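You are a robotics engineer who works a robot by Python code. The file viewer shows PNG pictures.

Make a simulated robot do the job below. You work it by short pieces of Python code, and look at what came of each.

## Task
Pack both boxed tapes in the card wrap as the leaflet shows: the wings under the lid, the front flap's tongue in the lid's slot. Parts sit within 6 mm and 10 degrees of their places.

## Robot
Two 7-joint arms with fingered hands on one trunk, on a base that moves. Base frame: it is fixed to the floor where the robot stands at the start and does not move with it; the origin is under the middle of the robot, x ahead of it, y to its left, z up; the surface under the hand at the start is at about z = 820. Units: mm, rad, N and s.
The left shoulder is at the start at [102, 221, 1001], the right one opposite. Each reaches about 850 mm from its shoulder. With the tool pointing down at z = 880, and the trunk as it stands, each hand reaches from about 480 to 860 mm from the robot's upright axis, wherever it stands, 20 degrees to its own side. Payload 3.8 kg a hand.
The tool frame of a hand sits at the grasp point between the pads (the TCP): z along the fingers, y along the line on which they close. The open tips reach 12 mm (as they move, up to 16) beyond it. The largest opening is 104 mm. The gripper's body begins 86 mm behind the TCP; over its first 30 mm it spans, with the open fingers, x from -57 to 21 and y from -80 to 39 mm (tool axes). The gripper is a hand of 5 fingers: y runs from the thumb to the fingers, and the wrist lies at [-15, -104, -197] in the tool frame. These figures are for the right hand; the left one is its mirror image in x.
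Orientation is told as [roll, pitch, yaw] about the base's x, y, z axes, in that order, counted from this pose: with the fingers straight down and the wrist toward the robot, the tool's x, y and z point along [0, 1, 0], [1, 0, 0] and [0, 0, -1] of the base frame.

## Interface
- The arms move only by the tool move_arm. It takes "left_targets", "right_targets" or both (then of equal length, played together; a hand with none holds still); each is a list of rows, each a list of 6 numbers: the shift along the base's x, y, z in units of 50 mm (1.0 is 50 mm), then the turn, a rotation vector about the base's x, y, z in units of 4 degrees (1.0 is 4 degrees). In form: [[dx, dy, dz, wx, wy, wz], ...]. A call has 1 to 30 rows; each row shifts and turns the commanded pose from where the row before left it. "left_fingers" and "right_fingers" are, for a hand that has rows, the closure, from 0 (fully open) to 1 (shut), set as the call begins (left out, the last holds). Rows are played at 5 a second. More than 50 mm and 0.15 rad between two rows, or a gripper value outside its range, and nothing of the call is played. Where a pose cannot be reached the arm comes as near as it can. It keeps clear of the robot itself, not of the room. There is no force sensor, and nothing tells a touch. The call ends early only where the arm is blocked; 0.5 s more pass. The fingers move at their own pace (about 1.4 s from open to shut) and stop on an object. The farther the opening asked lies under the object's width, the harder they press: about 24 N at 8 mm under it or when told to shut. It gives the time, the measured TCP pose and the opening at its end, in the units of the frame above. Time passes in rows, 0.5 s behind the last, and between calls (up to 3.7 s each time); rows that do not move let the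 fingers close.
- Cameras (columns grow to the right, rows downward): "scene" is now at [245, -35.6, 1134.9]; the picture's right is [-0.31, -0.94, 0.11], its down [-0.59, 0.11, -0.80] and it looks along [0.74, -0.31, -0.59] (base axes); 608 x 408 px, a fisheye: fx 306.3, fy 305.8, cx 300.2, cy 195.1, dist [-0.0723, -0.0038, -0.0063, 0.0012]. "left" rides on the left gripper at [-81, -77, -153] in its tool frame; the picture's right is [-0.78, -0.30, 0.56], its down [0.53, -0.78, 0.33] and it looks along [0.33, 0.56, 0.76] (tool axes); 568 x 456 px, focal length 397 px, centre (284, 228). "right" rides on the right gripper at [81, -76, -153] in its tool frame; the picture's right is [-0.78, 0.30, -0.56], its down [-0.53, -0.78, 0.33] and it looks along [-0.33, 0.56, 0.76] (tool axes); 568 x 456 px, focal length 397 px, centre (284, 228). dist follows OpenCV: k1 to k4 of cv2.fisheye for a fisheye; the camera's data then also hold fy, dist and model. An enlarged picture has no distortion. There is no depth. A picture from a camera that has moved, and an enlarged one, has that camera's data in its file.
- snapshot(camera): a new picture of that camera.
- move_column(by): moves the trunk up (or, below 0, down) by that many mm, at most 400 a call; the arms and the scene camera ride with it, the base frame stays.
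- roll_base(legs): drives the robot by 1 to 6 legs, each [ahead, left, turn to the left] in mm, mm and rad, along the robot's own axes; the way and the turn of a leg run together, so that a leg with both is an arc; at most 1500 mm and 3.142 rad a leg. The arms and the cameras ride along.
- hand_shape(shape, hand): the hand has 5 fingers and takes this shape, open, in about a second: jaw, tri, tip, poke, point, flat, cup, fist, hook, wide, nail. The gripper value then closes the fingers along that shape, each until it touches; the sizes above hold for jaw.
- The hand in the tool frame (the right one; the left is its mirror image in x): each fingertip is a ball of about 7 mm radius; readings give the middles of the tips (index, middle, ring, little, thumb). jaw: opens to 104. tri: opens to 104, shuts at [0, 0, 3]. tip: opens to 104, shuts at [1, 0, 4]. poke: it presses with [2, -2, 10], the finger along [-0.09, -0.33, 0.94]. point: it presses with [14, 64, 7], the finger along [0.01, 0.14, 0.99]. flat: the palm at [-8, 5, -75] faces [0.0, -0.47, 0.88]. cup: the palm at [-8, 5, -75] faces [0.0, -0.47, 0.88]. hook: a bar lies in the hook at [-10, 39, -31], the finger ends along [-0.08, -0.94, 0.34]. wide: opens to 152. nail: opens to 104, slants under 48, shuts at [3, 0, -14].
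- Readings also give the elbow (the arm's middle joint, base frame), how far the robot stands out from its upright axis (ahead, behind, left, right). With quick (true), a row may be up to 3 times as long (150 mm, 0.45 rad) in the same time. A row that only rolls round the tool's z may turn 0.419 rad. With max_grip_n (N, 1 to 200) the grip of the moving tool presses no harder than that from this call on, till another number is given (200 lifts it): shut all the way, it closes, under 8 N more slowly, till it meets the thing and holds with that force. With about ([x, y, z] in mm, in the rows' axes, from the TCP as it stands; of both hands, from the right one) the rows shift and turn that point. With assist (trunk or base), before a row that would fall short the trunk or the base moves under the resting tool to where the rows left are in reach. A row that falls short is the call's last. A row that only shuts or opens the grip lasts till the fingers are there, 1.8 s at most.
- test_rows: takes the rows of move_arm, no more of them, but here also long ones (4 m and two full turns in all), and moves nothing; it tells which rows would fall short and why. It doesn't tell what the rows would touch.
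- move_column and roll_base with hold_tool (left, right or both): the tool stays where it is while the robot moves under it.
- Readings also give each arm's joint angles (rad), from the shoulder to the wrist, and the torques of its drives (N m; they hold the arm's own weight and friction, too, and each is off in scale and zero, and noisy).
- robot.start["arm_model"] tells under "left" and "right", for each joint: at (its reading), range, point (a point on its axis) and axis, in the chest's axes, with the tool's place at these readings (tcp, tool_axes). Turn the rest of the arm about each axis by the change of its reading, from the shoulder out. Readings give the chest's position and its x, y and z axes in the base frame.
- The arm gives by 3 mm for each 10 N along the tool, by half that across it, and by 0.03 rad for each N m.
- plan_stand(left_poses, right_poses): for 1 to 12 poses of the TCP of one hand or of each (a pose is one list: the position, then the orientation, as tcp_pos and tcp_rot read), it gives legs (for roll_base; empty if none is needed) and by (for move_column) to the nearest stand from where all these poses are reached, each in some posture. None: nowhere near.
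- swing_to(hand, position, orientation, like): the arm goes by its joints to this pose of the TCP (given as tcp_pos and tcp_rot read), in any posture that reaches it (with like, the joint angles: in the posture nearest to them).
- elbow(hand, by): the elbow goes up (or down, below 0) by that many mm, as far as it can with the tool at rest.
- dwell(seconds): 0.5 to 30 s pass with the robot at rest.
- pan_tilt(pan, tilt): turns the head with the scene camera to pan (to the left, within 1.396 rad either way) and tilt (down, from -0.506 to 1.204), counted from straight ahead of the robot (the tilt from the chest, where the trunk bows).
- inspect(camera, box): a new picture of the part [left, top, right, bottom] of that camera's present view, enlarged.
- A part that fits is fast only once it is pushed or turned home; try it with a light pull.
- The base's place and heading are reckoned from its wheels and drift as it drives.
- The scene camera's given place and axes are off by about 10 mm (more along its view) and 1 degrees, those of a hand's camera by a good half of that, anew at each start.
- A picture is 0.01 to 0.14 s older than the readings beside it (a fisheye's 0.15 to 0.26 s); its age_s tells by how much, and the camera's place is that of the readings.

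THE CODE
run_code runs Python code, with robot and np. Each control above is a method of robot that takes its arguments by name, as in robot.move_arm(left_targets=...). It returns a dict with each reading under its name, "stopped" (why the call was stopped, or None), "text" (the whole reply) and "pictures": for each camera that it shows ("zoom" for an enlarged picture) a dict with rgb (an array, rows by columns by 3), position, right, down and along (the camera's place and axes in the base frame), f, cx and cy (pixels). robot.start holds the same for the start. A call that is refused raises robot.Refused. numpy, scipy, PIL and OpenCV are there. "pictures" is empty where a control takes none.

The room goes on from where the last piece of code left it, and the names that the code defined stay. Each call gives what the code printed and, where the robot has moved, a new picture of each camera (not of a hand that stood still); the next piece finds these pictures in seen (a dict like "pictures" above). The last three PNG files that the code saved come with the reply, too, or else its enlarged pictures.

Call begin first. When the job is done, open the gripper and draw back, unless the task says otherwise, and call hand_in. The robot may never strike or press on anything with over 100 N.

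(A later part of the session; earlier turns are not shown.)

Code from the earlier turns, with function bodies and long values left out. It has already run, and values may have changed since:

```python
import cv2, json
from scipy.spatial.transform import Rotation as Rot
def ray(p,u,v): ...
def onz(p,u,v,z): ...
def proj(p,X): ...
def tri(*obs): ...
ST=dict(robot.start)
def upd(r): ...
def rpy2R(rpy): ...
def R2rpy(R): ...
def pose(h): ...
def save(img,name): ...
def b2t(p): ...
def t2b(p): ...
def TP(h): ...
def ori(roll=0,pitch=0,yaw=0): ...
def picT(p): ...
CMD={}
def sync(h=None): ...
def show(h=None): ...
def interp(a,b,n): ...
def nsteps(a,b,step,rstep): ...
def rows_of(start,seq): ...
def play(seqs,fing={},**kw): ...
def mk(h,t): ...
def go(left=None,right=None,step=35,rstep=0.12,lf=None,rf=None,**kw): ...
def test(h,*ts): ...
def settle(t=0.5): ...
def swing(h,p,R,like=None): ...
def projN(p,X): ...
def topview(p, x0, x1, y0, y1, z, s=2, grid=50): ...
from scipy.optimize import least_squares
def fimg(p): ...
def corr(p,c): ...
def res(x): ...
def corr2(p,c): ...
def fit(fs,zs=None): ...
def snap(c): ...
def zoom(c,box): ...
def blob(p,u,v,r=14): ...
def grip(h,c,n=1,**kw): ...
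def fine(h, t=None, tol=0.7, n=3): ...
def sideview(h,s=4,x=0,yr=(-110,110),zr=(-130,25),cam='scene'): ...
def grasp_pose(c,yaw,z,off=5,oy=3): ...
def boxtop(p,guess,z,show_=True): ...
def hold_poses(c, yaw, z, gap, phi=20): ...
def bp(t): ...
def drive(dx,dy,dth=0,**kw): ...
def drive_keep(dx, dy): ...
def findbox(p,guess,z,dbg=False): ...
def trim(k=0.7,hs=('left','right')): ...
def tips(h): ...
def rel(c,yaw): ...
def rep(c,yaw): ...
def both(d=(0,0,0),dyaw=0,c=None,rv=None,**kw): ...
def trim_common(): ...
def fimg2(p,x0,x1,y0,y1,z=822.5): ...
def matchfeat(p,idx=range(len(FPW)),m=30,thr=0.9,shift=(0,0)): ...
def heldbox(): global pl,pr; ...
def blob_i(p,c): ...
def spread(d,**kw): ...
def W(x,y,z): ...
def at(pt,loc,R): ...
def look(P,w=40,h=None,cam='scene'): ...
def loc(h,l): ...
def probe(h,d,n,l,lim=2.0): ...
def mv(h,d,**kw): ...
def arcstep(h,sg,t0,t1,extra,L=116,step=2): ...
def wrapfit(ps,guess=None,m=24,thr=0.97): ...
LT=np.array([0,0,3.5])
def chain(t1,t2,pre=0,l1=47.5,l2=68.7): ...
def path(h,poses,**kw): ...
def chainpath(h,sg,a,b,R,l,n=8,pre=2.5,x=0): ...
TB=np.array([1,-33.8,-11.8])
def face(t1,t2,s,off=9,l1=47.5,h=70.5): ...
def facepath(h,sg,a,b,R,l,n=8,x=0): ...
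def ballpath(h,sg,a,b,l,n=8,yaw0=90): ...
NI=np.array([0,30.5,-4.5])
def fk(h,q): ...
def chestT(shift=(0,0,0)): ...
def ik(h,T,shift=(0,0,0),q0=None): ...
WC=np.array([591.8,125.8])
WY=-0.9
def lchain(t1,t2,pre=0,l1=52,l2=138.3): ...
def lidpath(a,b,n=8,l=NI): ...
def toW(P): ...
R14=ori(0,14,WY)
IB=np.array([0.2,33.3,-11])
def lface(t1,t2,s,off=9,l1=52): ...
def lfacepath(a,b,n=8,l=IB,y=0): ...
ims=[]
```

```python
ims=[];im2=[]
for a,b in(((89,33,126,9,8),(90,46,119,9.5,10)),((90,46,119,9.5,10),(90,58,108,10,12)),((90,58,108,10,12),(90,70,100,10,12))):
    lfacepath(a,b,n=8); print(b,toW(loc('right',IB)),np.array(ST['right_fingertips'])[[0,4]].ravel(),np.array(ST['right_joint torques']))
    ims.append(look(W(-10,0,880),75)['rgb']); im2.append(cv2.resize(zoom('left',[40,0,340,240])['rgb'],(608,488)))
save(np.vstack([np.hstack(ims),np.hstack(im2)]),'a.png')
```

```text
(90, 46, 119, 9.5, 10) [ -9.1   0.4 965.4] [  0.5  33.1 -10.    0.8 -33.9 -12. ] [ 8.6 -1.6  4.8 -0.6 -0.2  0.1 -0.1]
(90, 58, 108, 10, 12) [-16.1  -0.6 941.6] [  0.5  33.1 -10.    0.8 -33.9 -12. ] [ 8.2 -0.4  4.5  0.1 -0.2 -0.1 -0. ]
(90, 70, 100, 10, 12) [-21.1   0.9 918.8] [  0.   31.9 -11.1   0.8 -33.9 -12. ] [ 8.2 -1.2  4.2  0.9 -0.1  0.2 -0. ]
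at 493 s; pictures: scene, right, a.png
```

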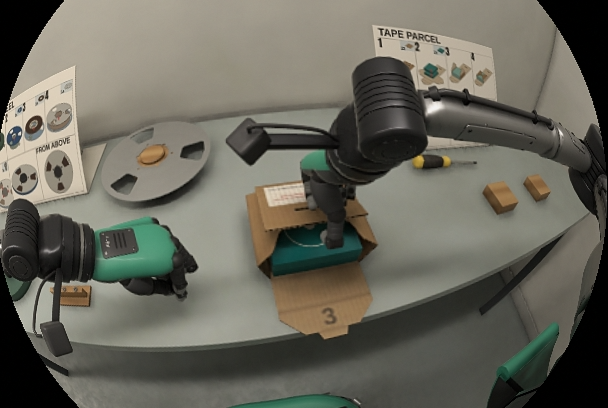

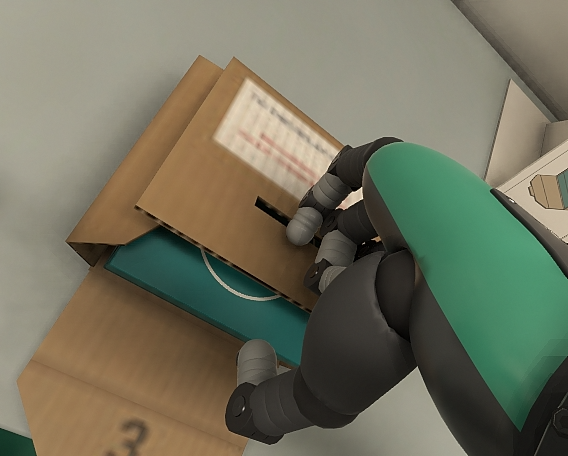

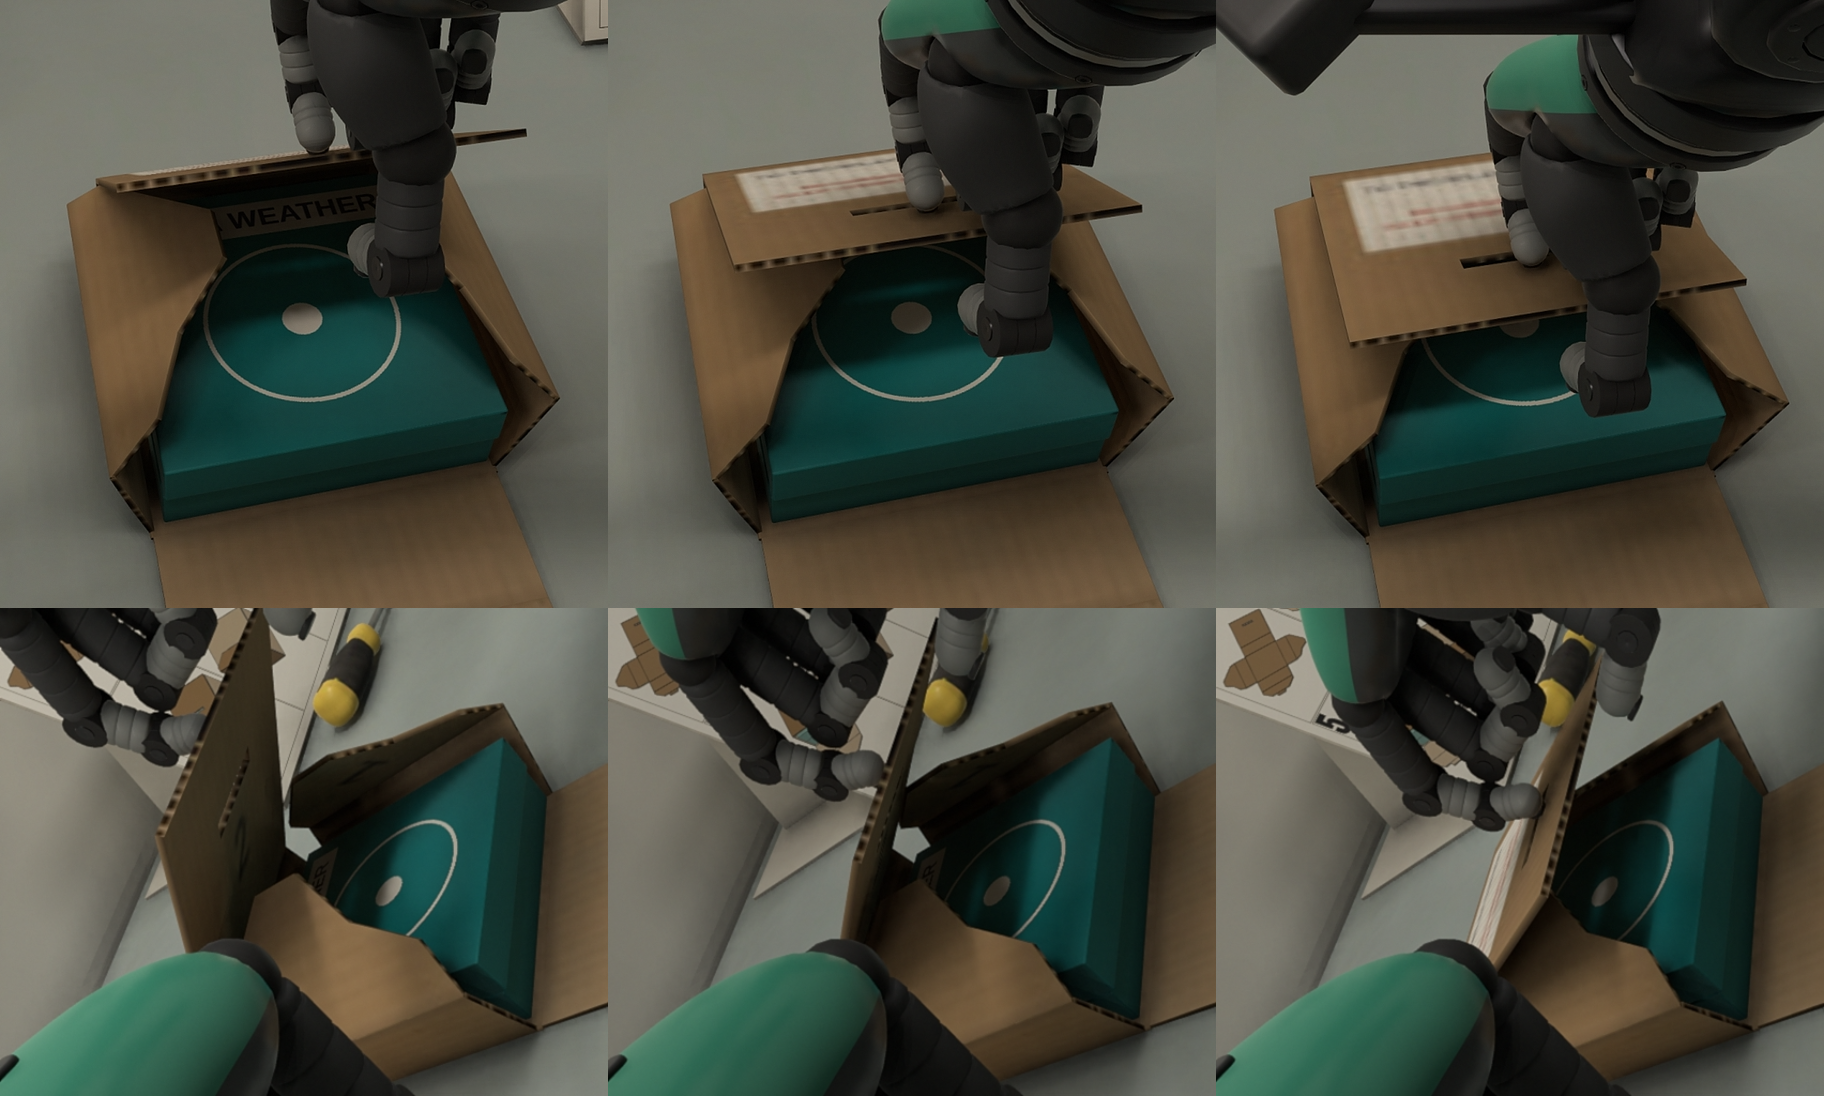

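```python
for a,b in(((90,70,100,10,12),(90,46,119,10,10)),((90,46,119,10,10),(80,36,126,10,8)),((80,36,126,10,8),(64,36,126,12,8))):
    lfacepath(a,b,n=8)
mv('right',[10,0,45],step=12); go(right=([600,-60,1060],ori(0,0,0))); go(left=([520,380,1000],ori(0,0,-30))); settle()
z=look(W(0,0,900),90)
drive_keep(-190,-130); trim(1.0); upd(robot.pan_tilt(pan=0,tilt=0.6))
go(left=([420,270,980],ori(-10,0,-10)),right=([420,-20,980],ori(10,0,10))); settle(); trim(); show()
pl=snap('left');pr=snap('right'); print(findbox(pl,WC,861.5),findbox(pr,WC,861.5))
save(np.hstack([topview(p,380,700,10,250,822.5,s=3,grid=20) for p in(pl,pr)]),'a.png')
```

```text
base [-41.9 130. ] -0.6875493541569853 None
left T [297.8 196.  899.8] rpy [ -0.4  -8.9 -69.5] err [ -40.6  -57.1 -100.2] rerr [ -7.2  -5.5 -39.4] w 0.0 elb [ 122.5  621.1 1096.5] q [1.532, 1.311, -1.522, 2.506, 1.428, -0.721, -0.007]
right T [ 413.  -185.9 1061.8] rpy [ 0.2 -0.2  0.1] err [-5.   1.1  1.8] rerr [ 0.2 -0.2  0.1] w 52.7 elb [  59.9 -381.9 1136.3] q [1.888, 1.482, -1.267, 2.166, 1.429, -1.424, 0.679]
left T [419.6 269.6 981.2] rpy [-10.1  -0.2 -10.1] err [-0.1 -0.1  0.4] rerr [-0.1 -0.1 -0. ] w 0.0 elb [ 150.6  610.  1119.1] q [1.682, 1.211, -1.337, 2.293, 1.234, -1.206, 1.031]
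right T [420.  -21.3 981.8] rpy [10.2  0.3  9.7] err [-0.  -0.4  0.5] rerr [ 0.   0.1 -0.1] w 52.7 elb [ 141.1 -354.6 1122.1] q [1.712, 1.203, -1.37, 2.269, 1.257, -1.19, 1.002]
(array([591.7, 126.3]), None) (array([594.6, 127.1]), None)
at 514 s; pictures: scene, right, left, a.png
```

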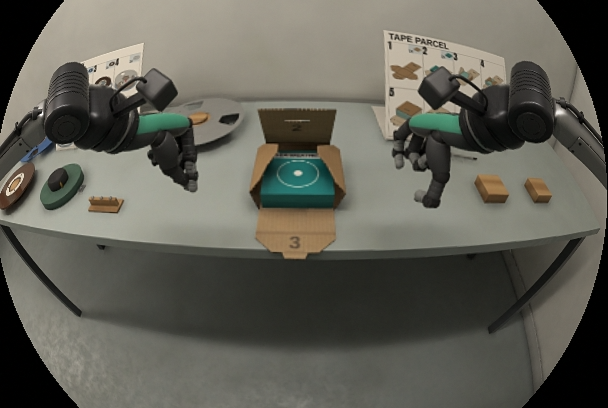

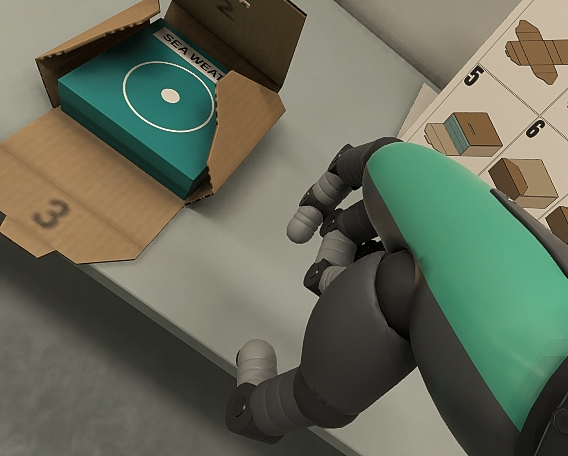

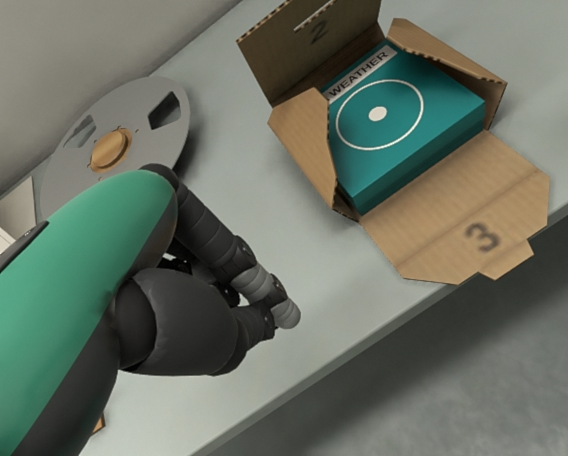

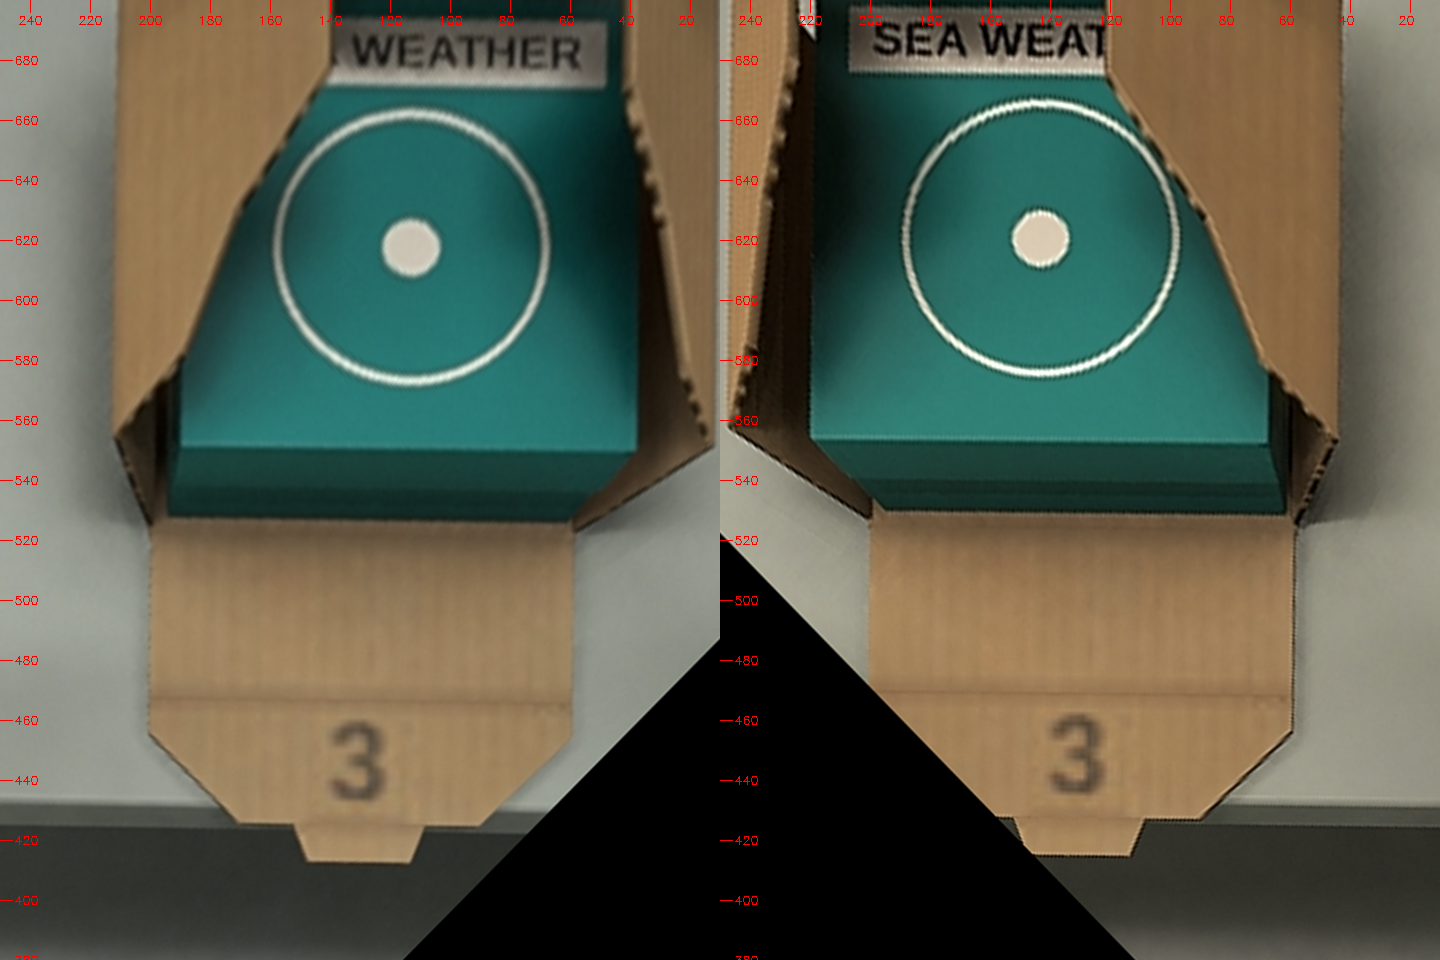

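```python
_play=play
def play(seqs,fing={},**kw):
    r=_play(seqs,fing,**kw)
    for h in seqs:
        p,R=TP(h); e=np.linalg.norm(p-CMD[h][0]); er=np.degrees(np.linalg.norm(Rot.from_matrix(R@CMD[h][1].T).as_rotvec()))
        if e>12 or er>5:
            print(r['text'][:400]); show(h); sync(h); raise RuntimeError('fell short '+h)
    return r
WC=np.array([593.2,129.6]); WY=-0.4
Rt=ori(0,-25,WY); Rp=ori(0,-25,-90)
print(ST['right_fingertips'],ST['left_fingertips'])
print(test('left',at(W(-148,44,900),LT,Rp),at(W(-148,44,824),LT,Rp)))
print(test('right',at(W(-210,0,900),TB,Rt),at(W(-210,0,808),TB,Rt),at(W(-175,0,810),TB,Rt),at(W(-170,0,834),TB,Rt)))
```

```text
[[-1.1, 33.9, -11.5], [-9.1, -3.0, -46.7], [-25.0, -7.2, -55.5], [-35.9, -7.5, -62.1], [0.8, -33.9, -12.0]] [[-2.9, -4.1, 0.6], [9.1, -3.2, -46.9], [25.2, -7.3, -55.7], [35.7, -8.5, -62.5], [7.2, 0.8, -0.6]]
every row is in reach
left fingertips at the last pose, as now bent (base frame): [[609.0, 239.0, 824.0], [626.0, 254.0, 868.0], [644.0, 256.0, 874.0], [656.0, 255.0, 880.0], [617.0, 232.0, 827.0]]
every row is in reach
right fingertips at the last pose, as now bent (base frame): [[634.0, 178.0, 860.0], [585.0, 186.0, 877.0], [573.0, 174.0, 883.0], [566.0, 164.0, 889.0], [575.0, 199.0, 832.0]]
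at 516 s; pictures: scene
```

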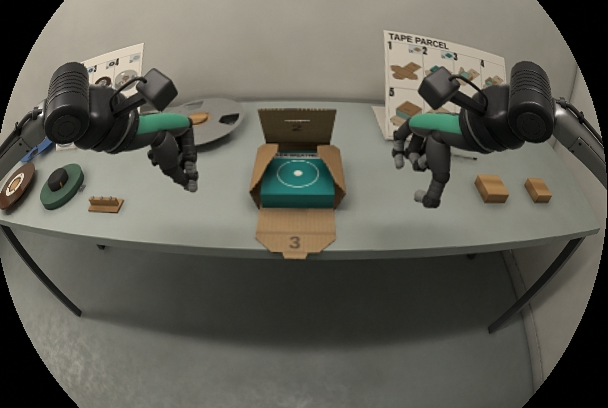

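```python
grip('left',0.6,2); grip('left',0.94,2); print(ST['left_fingertips'])
LP=np.array(ST['left_fingertips'][4])
go(left=at(W(-148,48,900),LP,Rp),right=at(W(-215,-10,900),TB,Rt)); trim(0.6)
go(left=at(W(-148,48,835),LP,Rp),right=at(W(-205,0,830),TB,Rt),step=10); trim(0.5)
probe('left',[0,0,-1.5],10,LP,3.5)
go(right=at(W(-200,0,809),TB,Rt),step=5); trim(0.5,['right']); go(right=at(W(-176,0,809.5),TB,Rt),step=4); print(toW(loc('right',TB)),toW(tips('right')[0]))
z=look(W(-165,0,825),30); z=zoom('left',[200,200,440,420])
```

```text
[[-1.6, 6.0, 3.4], [8.3, -4.1, -47.5], [25.2, -7.3, -55.7], [36.4, -8.5, -63.4], [0.8, -8.2, 1.8]]
[445.3 178.3 833.1] [445.4 179.1 834.1] 1.1 [ -0.4  10.7   4.3   0.  -10.7   3.3] [17.3  2.5  4.4  2.7  0.6  0.5 -0. ]
[445.3 178.3 831.6] [446.2 180.4 834. ] 2.5 [-0.4 10.7  4.3 -0.4 -8.7  3.4] [16.8  2.5  3.5  2.9  0.3  0.6  0. ]
[445.3 178.3 830.1] [446.3 180.1 834. ] 4.0 [-0.4 10.7  4.3 -0.4 -8.7  3.4] [14.1  1.9  3.1  2.4  0.1  0.7 -0.1]
[-174.6    1.6  809.5] [-113.1   -0.5  837.9]
at 531 s; pictures: scene, right, left, 883_zoom.png, 885_zoom.png
```

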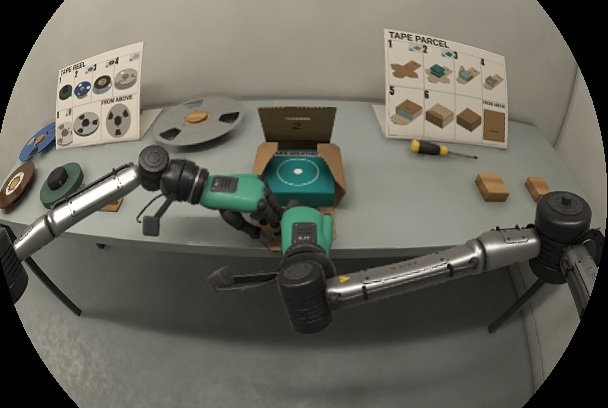

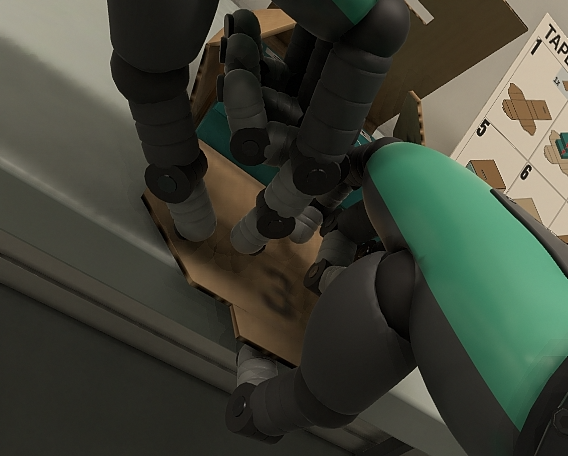

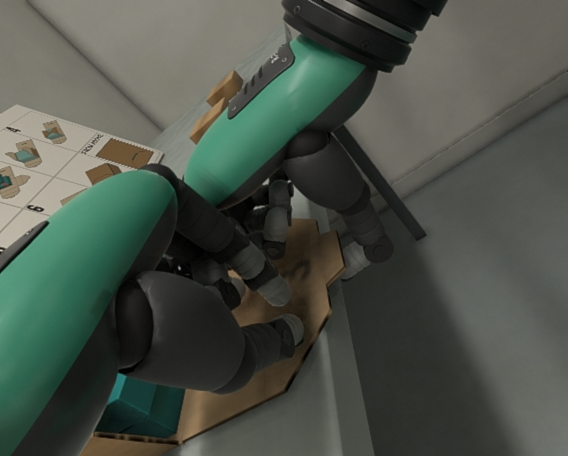

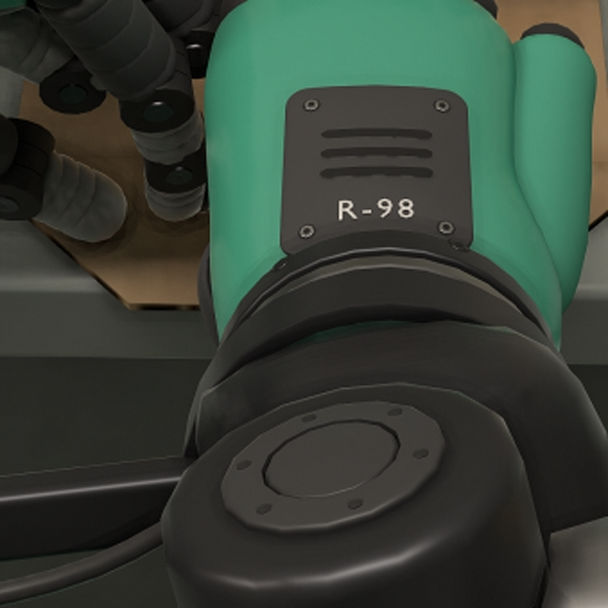

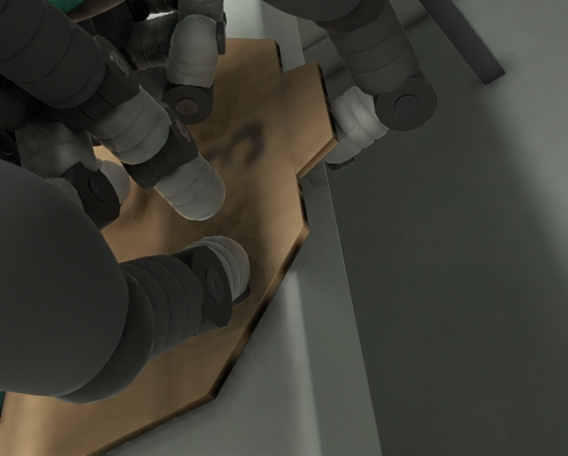

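```python
def tong(b,s=8,off=9.3,hx=-166.9):
    b=np.radians(b); return hx-s*np.cos(b)-off*np.sin(b), 821+s*np.sin(b)-off*np.cos(b)
ims=[]
for b0,b1 in((-10,30),(30,60),(60,90),(90,110)):
    ps=[at(W(tong(b)[0],0,tong(b)[1]),TB,Rt) for b in np.linspace(b0,b1,6)[1:]]
    path('right',ps); print(b1,tong(b1),toW(loc('right',TB)),np.array(ST['right_fingertips'])[4],toW(loc('left',LP)),np.array(ST['right_joint torques']))
    ims.append(zoom('left',[270,205,400,315])['rgb'])
save(np.vstack([np.hstack(ims[:2]),np.hstack(ims[2:])]),'a.png')
```

```text
30 (np.float64(-178.4782032302755), np.float64(816.9459637448048)) [-177.9    0.4  815.9] [  0.9 -34.4 -10.6] [-148.1   47.9  835.1] [12.7 -1.4  6.8  3.5 -1.3 -0.4  0.1]
60 (np.float64(-178.9540362551953), np.float64(823.2782032302755)) [-177.3    1.   820.7] [  0.7 -35.2 -11.4] [-146.8   48.9  835.3] [14.6 -1.5  8.6  3.4 -1.8 -0.6  0. ]
90 (np.float64(-176.20000000000002), np.float64(829.0)) [-173.6   -0.2  827. ] [  1.1 -33.7 -11.8] [-147.5   48.9  837.5] [15.7 -1.7  9.8  3.2 -2.4 -0.1  0.2]
110 (np.float64(-172.9029802267036), np.float64(831.698328299216)) [-172.3   -0.3  829.9] [  2.1 -33.8 -12.1] [-146.2   47.6  838.6] [16.2 -2.2 10.5  2.1 -2.6 -0.1  0.3]
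at 537 s; pictures: scene, right, left, a.png
```

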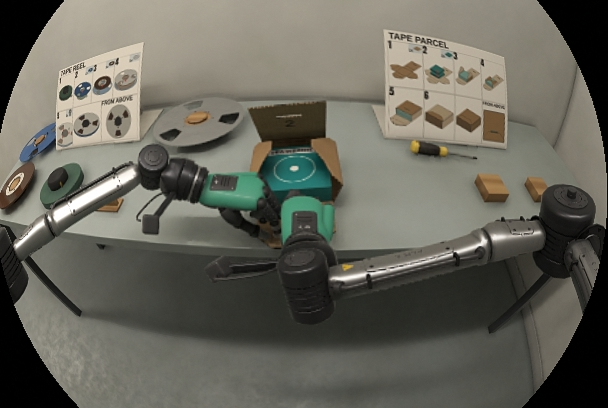

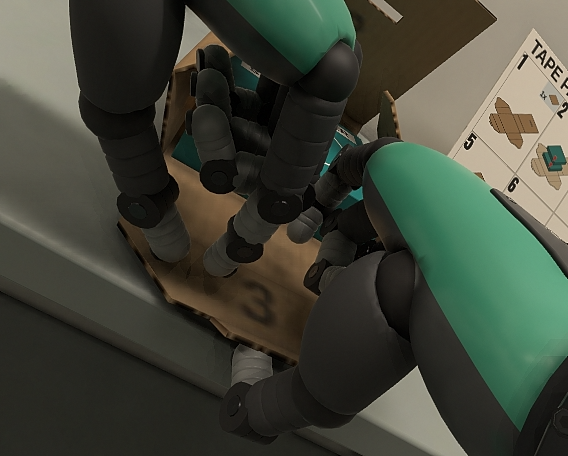

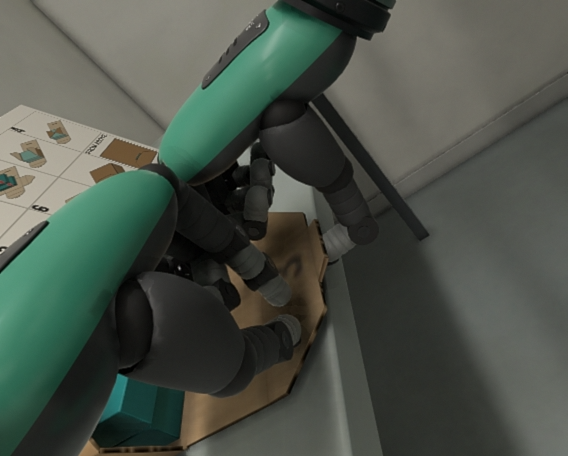

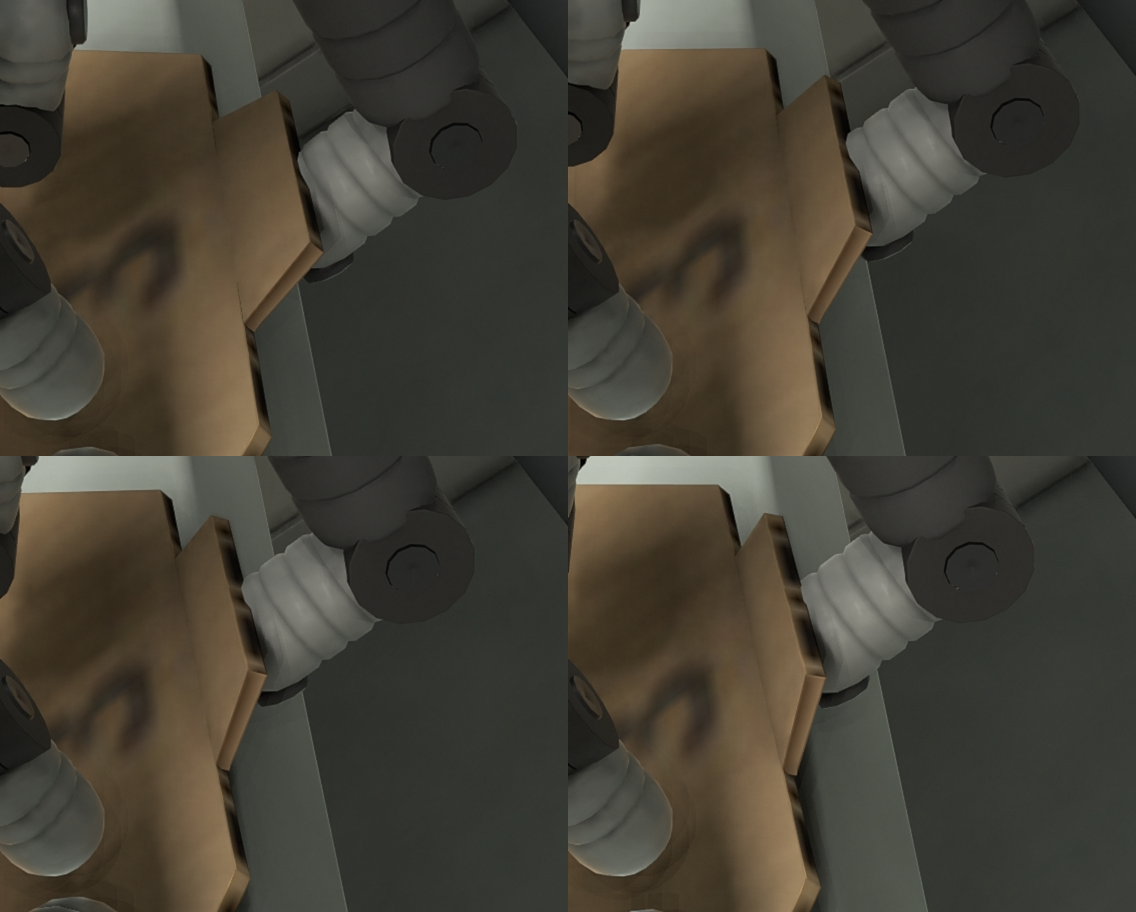

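```python
mv('right',[-25,0,-3],step=4); mv('left',[0,0,15],step=4); mv('right',[-10,-60,90],step=15); go(left=([420,270,960],ori(-10,0,-10)),right=([400,-20,950],ori(10,0,10))); settle(); trim()
pl=snap('left');pr=snap('right'); print(findbox(pl,WC,861.5),findbox(pr,WC,861.5))
save(np.hstack([topview(p,380,700,10,250,822.5,s=3,grid=20) for p in(pl,pr)]),'a.png')
z=look(W(-165,0,825),30)
```

```text
(array([598.1, 128.4]), None) (array([596.6, 130.1]), None)
at 545 s; pictures: scene, right, left, a.png
```

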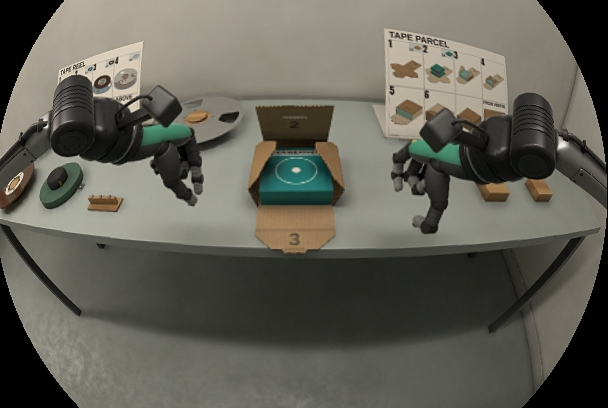

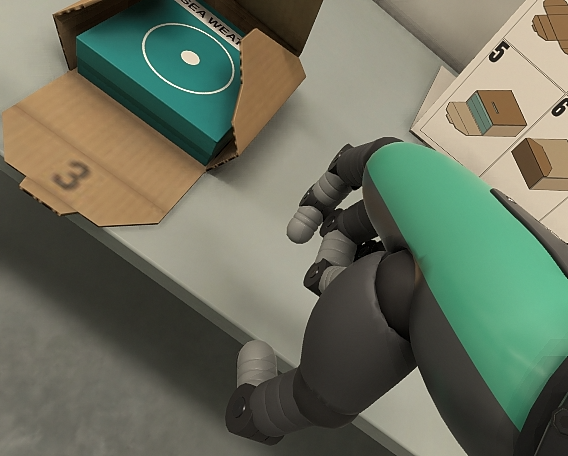

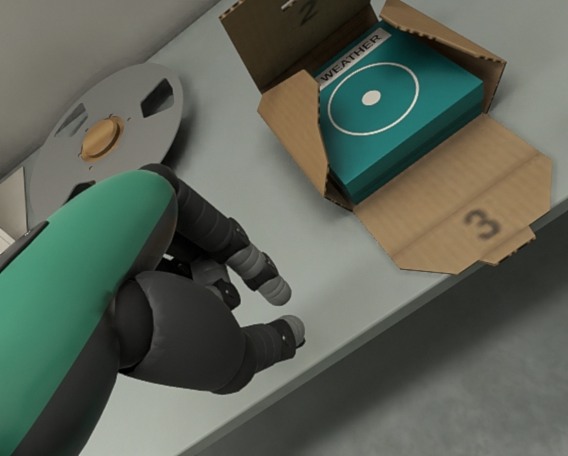

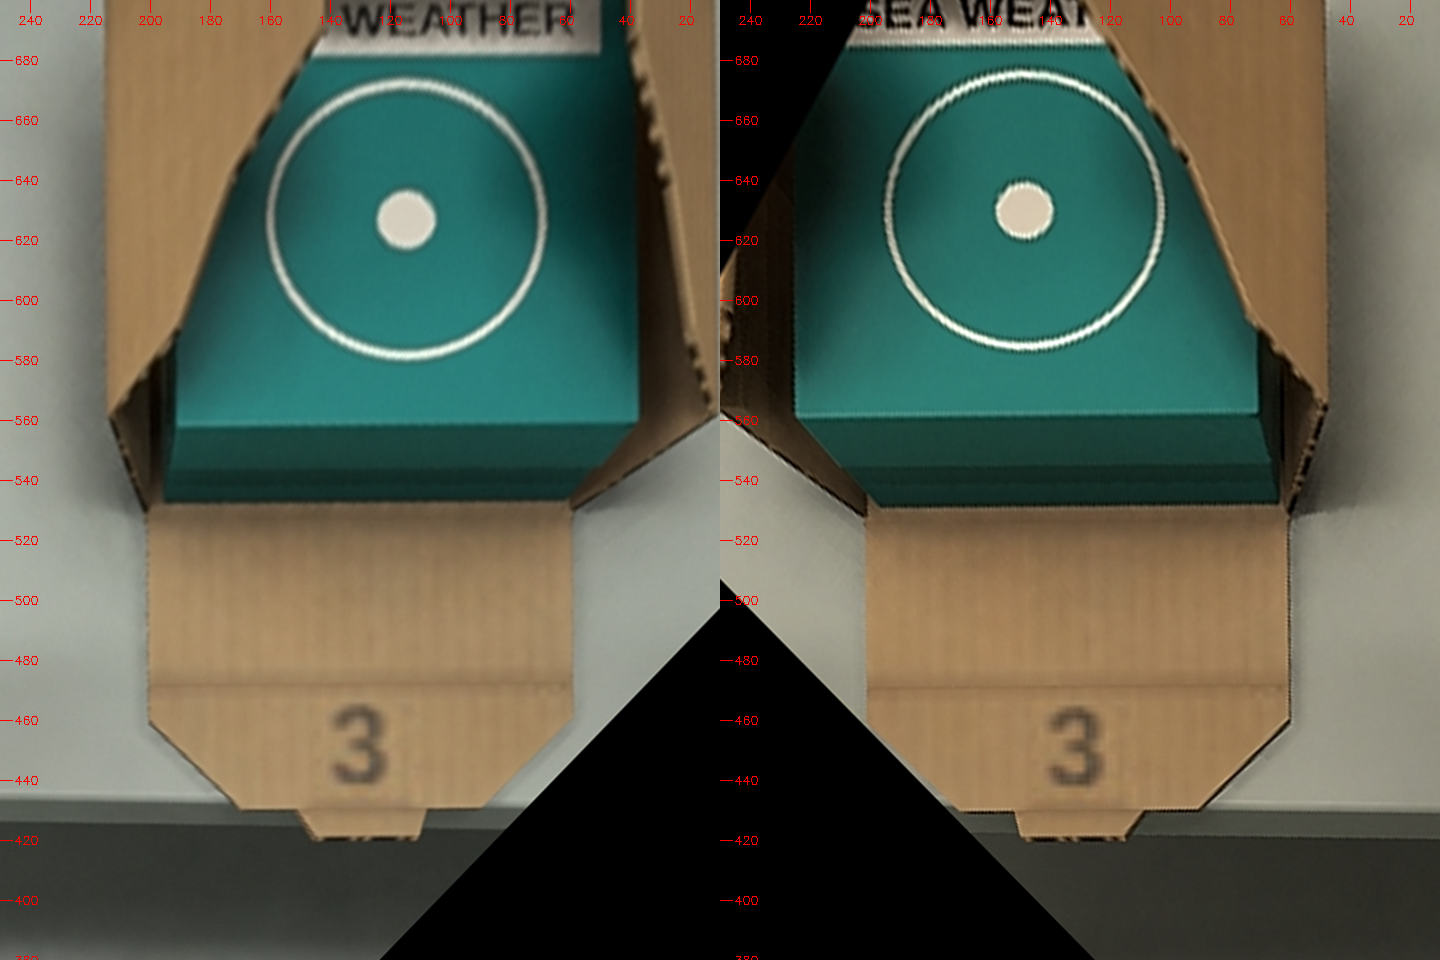

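```python
WC=np.array([597.0,130.3]); WY=0.1; Rt=ori(0,-25,WY); Rp=ori(-25,0,WY)
grip('left',0.65,2); print(ST['left_fingertips'])
print(test('left',at(W(-127,36,900),LT,Rp),at(W(-127,34,824),LT,Rp)))
go(left=at(W(-127,40,900),LT,Rp),right=at(W(-215,-10,880),TB,Rt)); trim(0.6)
go(left=at(W(-127,35,835),LT,Rp),right=at(W(-205,3,835),TB,Rt),step=10); trim(0.5)
probe('left',[0,0,-1.5],10,LT,5.0)
go(right=at(W(-192,4,826),TB,Rt),step=4); print(toW(loc('right',TB)),toW(tips('left')[0]),toW(tips('left')[4]))
```

```text
[[0.3, 25.5, 3.5], [9.0, -4.2, -46.6], [25.4, -7.5, -55.1], [35.4, -9.1, -62.7], [-0.4, -26.2, 3.4]]
every row is in reach
left fingertips at the last pose, as now bent (base frame): [[653.0, 207.0, 825.0], [636.0, 245.0, 867.0], [639.0, 263.0, 868.0], [641.0, 275.0, 869.0], [605.0, 224.0, 826.0]]
[469.7 165.6 833.7] [469.2 165.4 833.6] -0.0 [  0.3  25.5   3.5  -0.4 -26.2   3.4] [17.4  1.5  5.1  2.5 -0.5  1.   0.1]
[469.7 165.6 832.2] [470.  166.  831.5] -0.6 [  0.3  25.5   3.5  -0.4 -26.2   3.4] [17.   1.8  4.6  2.5 -0.3  0.8 -0.1]
[469.7 165.6 830.7] [468.6 167.1 831.7] 1.1 [  0.3  25.5   3.5   0.  -25.9   3. ] [15.4  2.   3.8  1.4 -0.2  0.6 -0.1]
[469.7 165.6 829.2] [469.5 166.6 832.5] 3.4 [ -0.4  26.4   3.   -1.3 -25.7   1.9] [14.2  1.6  2.6  1.9 -0.1  0.4 -0.2]
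[469.7 165.6 827.7] [470.  166.3 832.5] 4.9 [ -0.4  26.4   3.   -1.1 -26.6   2.7] [12.5  1.2  2.4  1.7 -0.   0.3 -0.2]
[469.7 165.6 826.2] [470.4 164.9 832.1] 6.0 [ -0.4  26.4   3.   -0.5 -25.4   3.1] [11.6  1.1  2.   1.6  0.1 -0.  -0.2]
[-191.9    5.9  824.3] [-101.2   35.5  831.5] [-154.4   34.7  832. ]
at 559 s; pictures: scene, right, left
```

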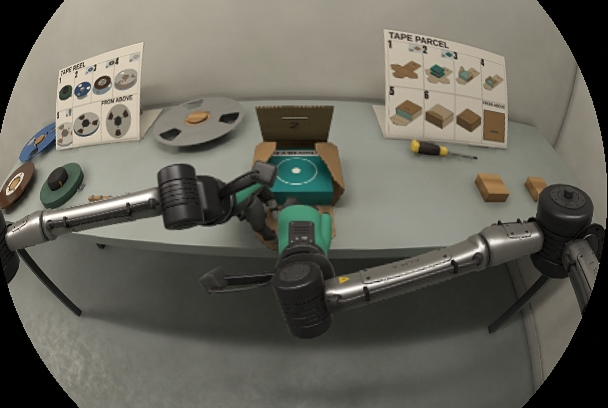

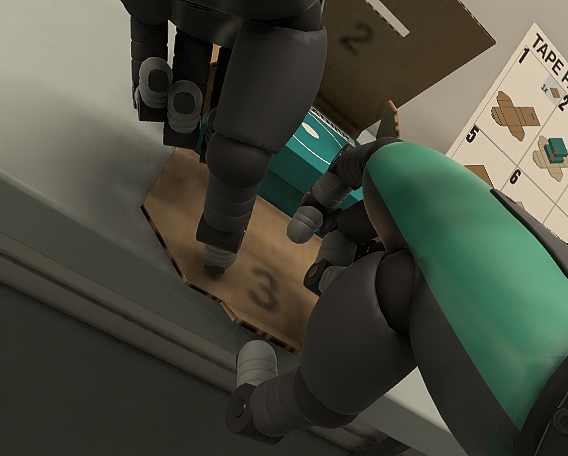

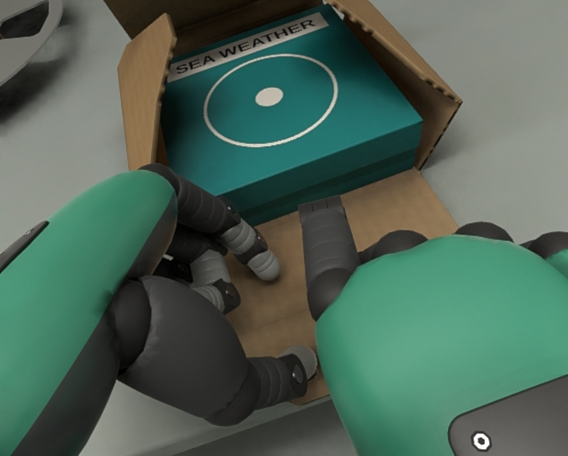

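```python
trim(0.7,['right']); ims=[]
for x,z in((-186,826),(-182,828.5),(-178,830.5),(-174,832),(-171,833)):
    go(right=at(W(x,4,z),TB,Rt),step=1.5); print((x,z),toW(loc('right',TB)),np.array(ST['right_fingertips'])[4],toW(tips('left')[4]),np.array(ST['right_joint torques']))
    ims.append(zoom('right',[190,275,320,385])['rgb'])
ims.append(snap('left')['rgb'])
save(np.vstack([np.hstack(ims[:3]),np.hstack(ims[3:])]),'a.png')
```

```text
(-186, 826) [-186.6    4.9  826.3] [ -0.8 -34.3 -13. ] [-153.5   35.2  832.6] [11.9 -0.3  6.2  1.7 -1.2 -0.3  0.1]
(-182, 828.5) [-183.     4.2  828.5] [  1.2 -34.1 -11.2] [-155.    34.6  832.7] [13.1  0.6  7.1  0.7 -1.5 -0.5 -0. ]
(-178, 830.5) [-180.5    3.7  831. ] [  0.8 -34.9 -11.8] [-152.2   34.5  832.8] [13.   0.   7.1 -0.5 -1.7 -0.5  0.1]
(-174, 832) [-176.3    4.2  832.3] [  1.6 -35.  -11.4] [-152.5   34.4  833.2] [13.4 -0.7  7.4  0.4 -1.6 -0.1  0.1]
(-171, 833) [-172.7    4.4  832.7] [  1.8 -35.3 -11.9] [-151.8   34.   833.6] [14.1  0.5  7.6 -0.6 -1.9 -0.3  0.1]
at 566 s; pictures: scene, right, a.png
```

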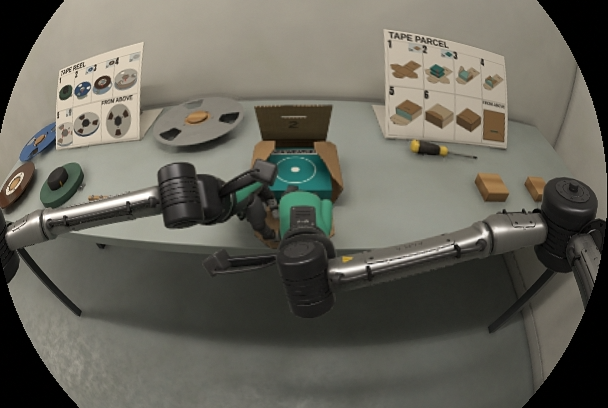

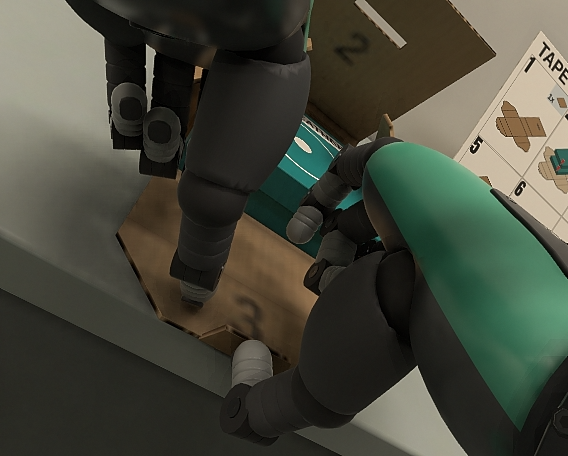

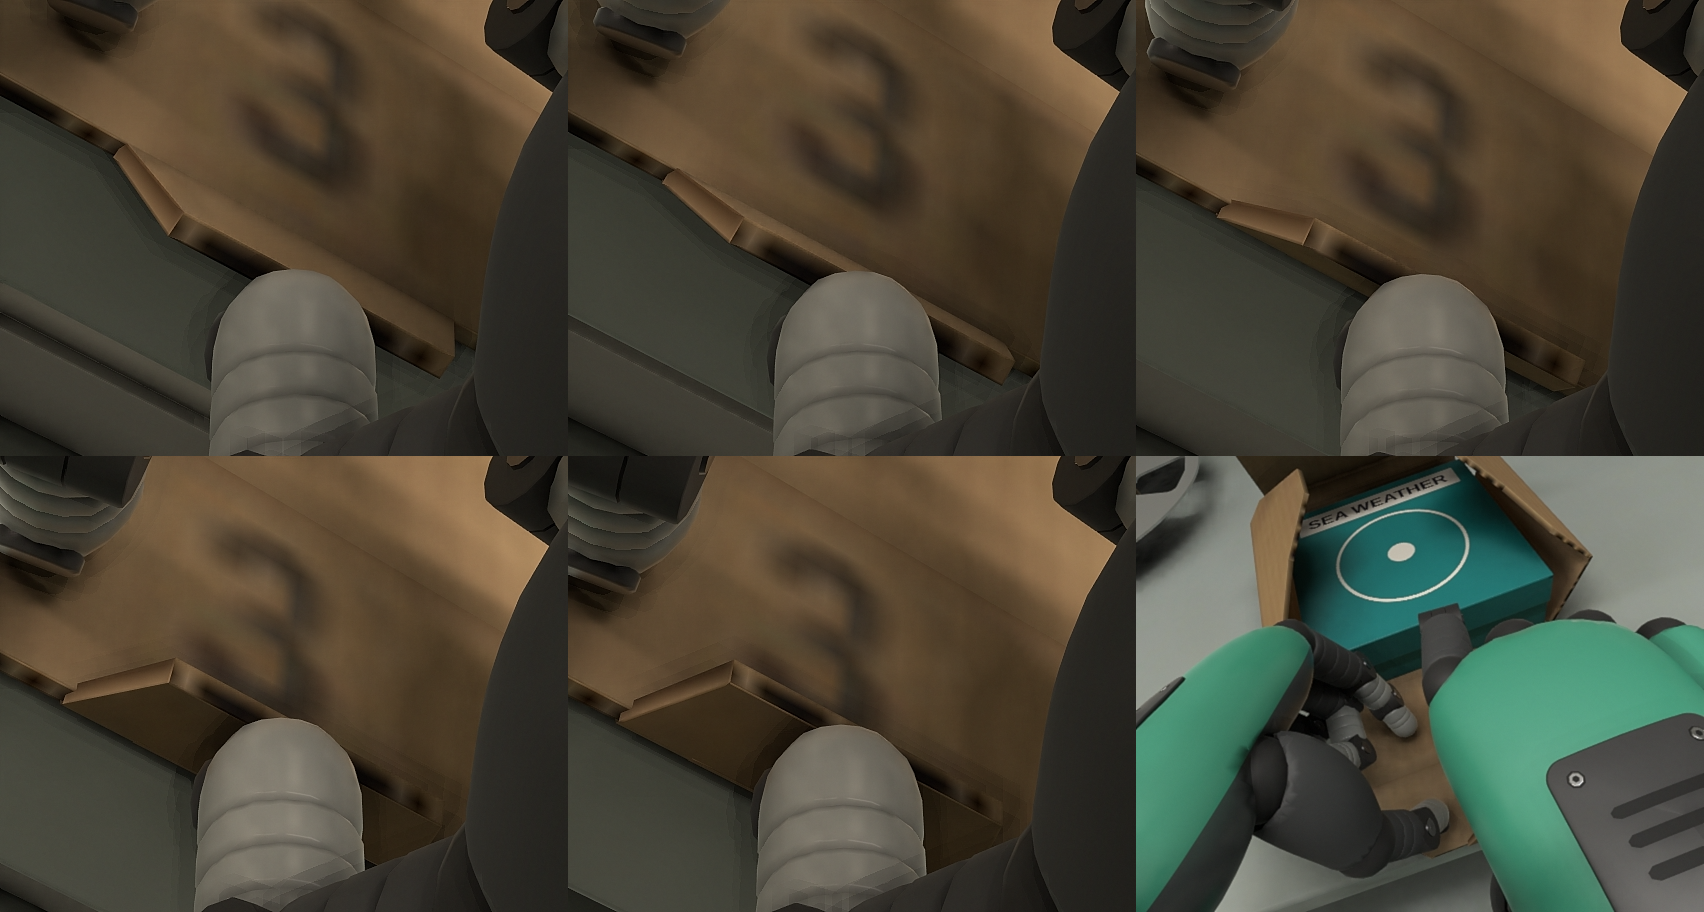

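```python
def ony(p,u,v,y):
    o,d=ray(p,u,v); ow=toW(o); dw=toW(o+d)-ow; return ow+dw*(y-ow[1])/dw[1]
z=zoom('right',[190,275,320,385])
a=ony(z,52,261,21); b=ony(z,164,226,17.4); print(a,b,np.degrees(np.arctan2(b[2]-a[2],-(b[0]-a[0]))),np.linalg.norm((b-a)[[0,2]]))
pl=snap('left'); print(findbox(pl,WC,861.5))
```

```text
[-161.2   21.   815.5] [-165.3   17.4  831.9] 75.91478075253787 16.9433223876174
(array([602.2, 132.5]), None)
at 567 s; pictures: 941_zoom.png
```

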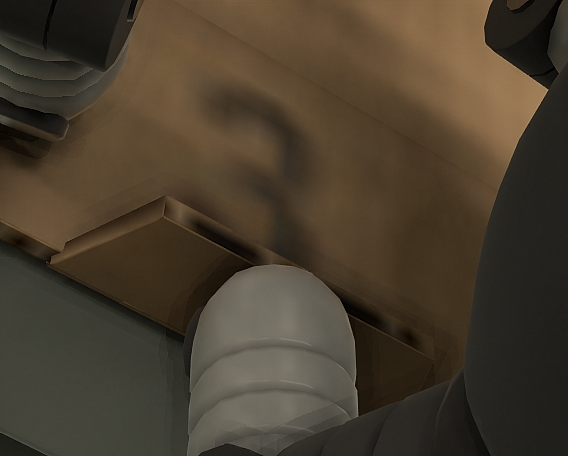

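```python
def fit_tongue(z,root,tip,tipin=None):
    def f(x):
        b=np.radians(x[2]); u=np.array([-np.cos(b),0,np.sin(b)]); n=np.array([-np.sin(b),0,-np.cos(b)])
        h=np.array([x[0],x[1],821.]); P=[h+1.4*n,h+1.4*n+12.2*u+[0,-3.6,0]]; o=[root,tip]
        if tipin is not None: P.append(h-1.4*n+12.2*u+[0,-3.6,0]); o.append(tipin)
        return np.concatenate([projN(z,W(*p))-np.array(q) for p,q in zip(P,o)])
    s=least_squares(f,[-167,21,90]); return s.x,s.fun
print(fit_tongue(z,(50,263),(163,216),(165,196)))
```

```text
(array([-164.6,   22.5,   90.8]), array([ 8.1,  1.9, -5.3,  0.2, -3. , -1.8]))
at 567 s; pictures: none, as the robot has not moved
```

```python
go(right=at(W(-179,4,833),TB,Rt),step=2); mv('left',[0,0,-1.5])
R8=ori(0,-8,WY); go(right=at(W(-178,5,834),TB,R8),rstep=0.05); ims=[]
for x,zz in((-173,834.5),(-169,835),(-166,835)):
    go(right=at(W(x,6,zz),TB,R8),step=1.5); print((x,zz),toW(loc('right',TB)),np.array(ST['right_fingertips'])[4],toW(tips('left')[4]),np.array(ST['right_joint torques']))
    z=zoom('right',[190,275,320,385]); ims.append(z)
save(np.hstack([i['rgb'] for i in ims]),'a.png'); print(findbox(snap('left'),WC,861.5))
```

```text
(-173, 834.5) [-172.8    4.2  835.6] [  1.9 -35.1 -11.5] [-152.6   34.4  832.7] [12.4 -0.8  6.7  0.8 -1.1 -0.   0.1]
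(-169, 835) [-169.9    4.9  835.7] [  1.9 -35.1 -11.5] [-153.4   34.8  833.1] [13.1 -0.6  7.2 -0.3 -1.5  0.2  0.1]
(-166, 835) [-168.     4.8  835.7] [  1.9 -35.1 -11.5] [-152.1   34.8  832.9] [13.7  0.1  7.7 -0.7 -1.8  0.1  0.1]
(array([600.2, 130.7]), None)
at 574 s; pictures: scene, right, a.png
```

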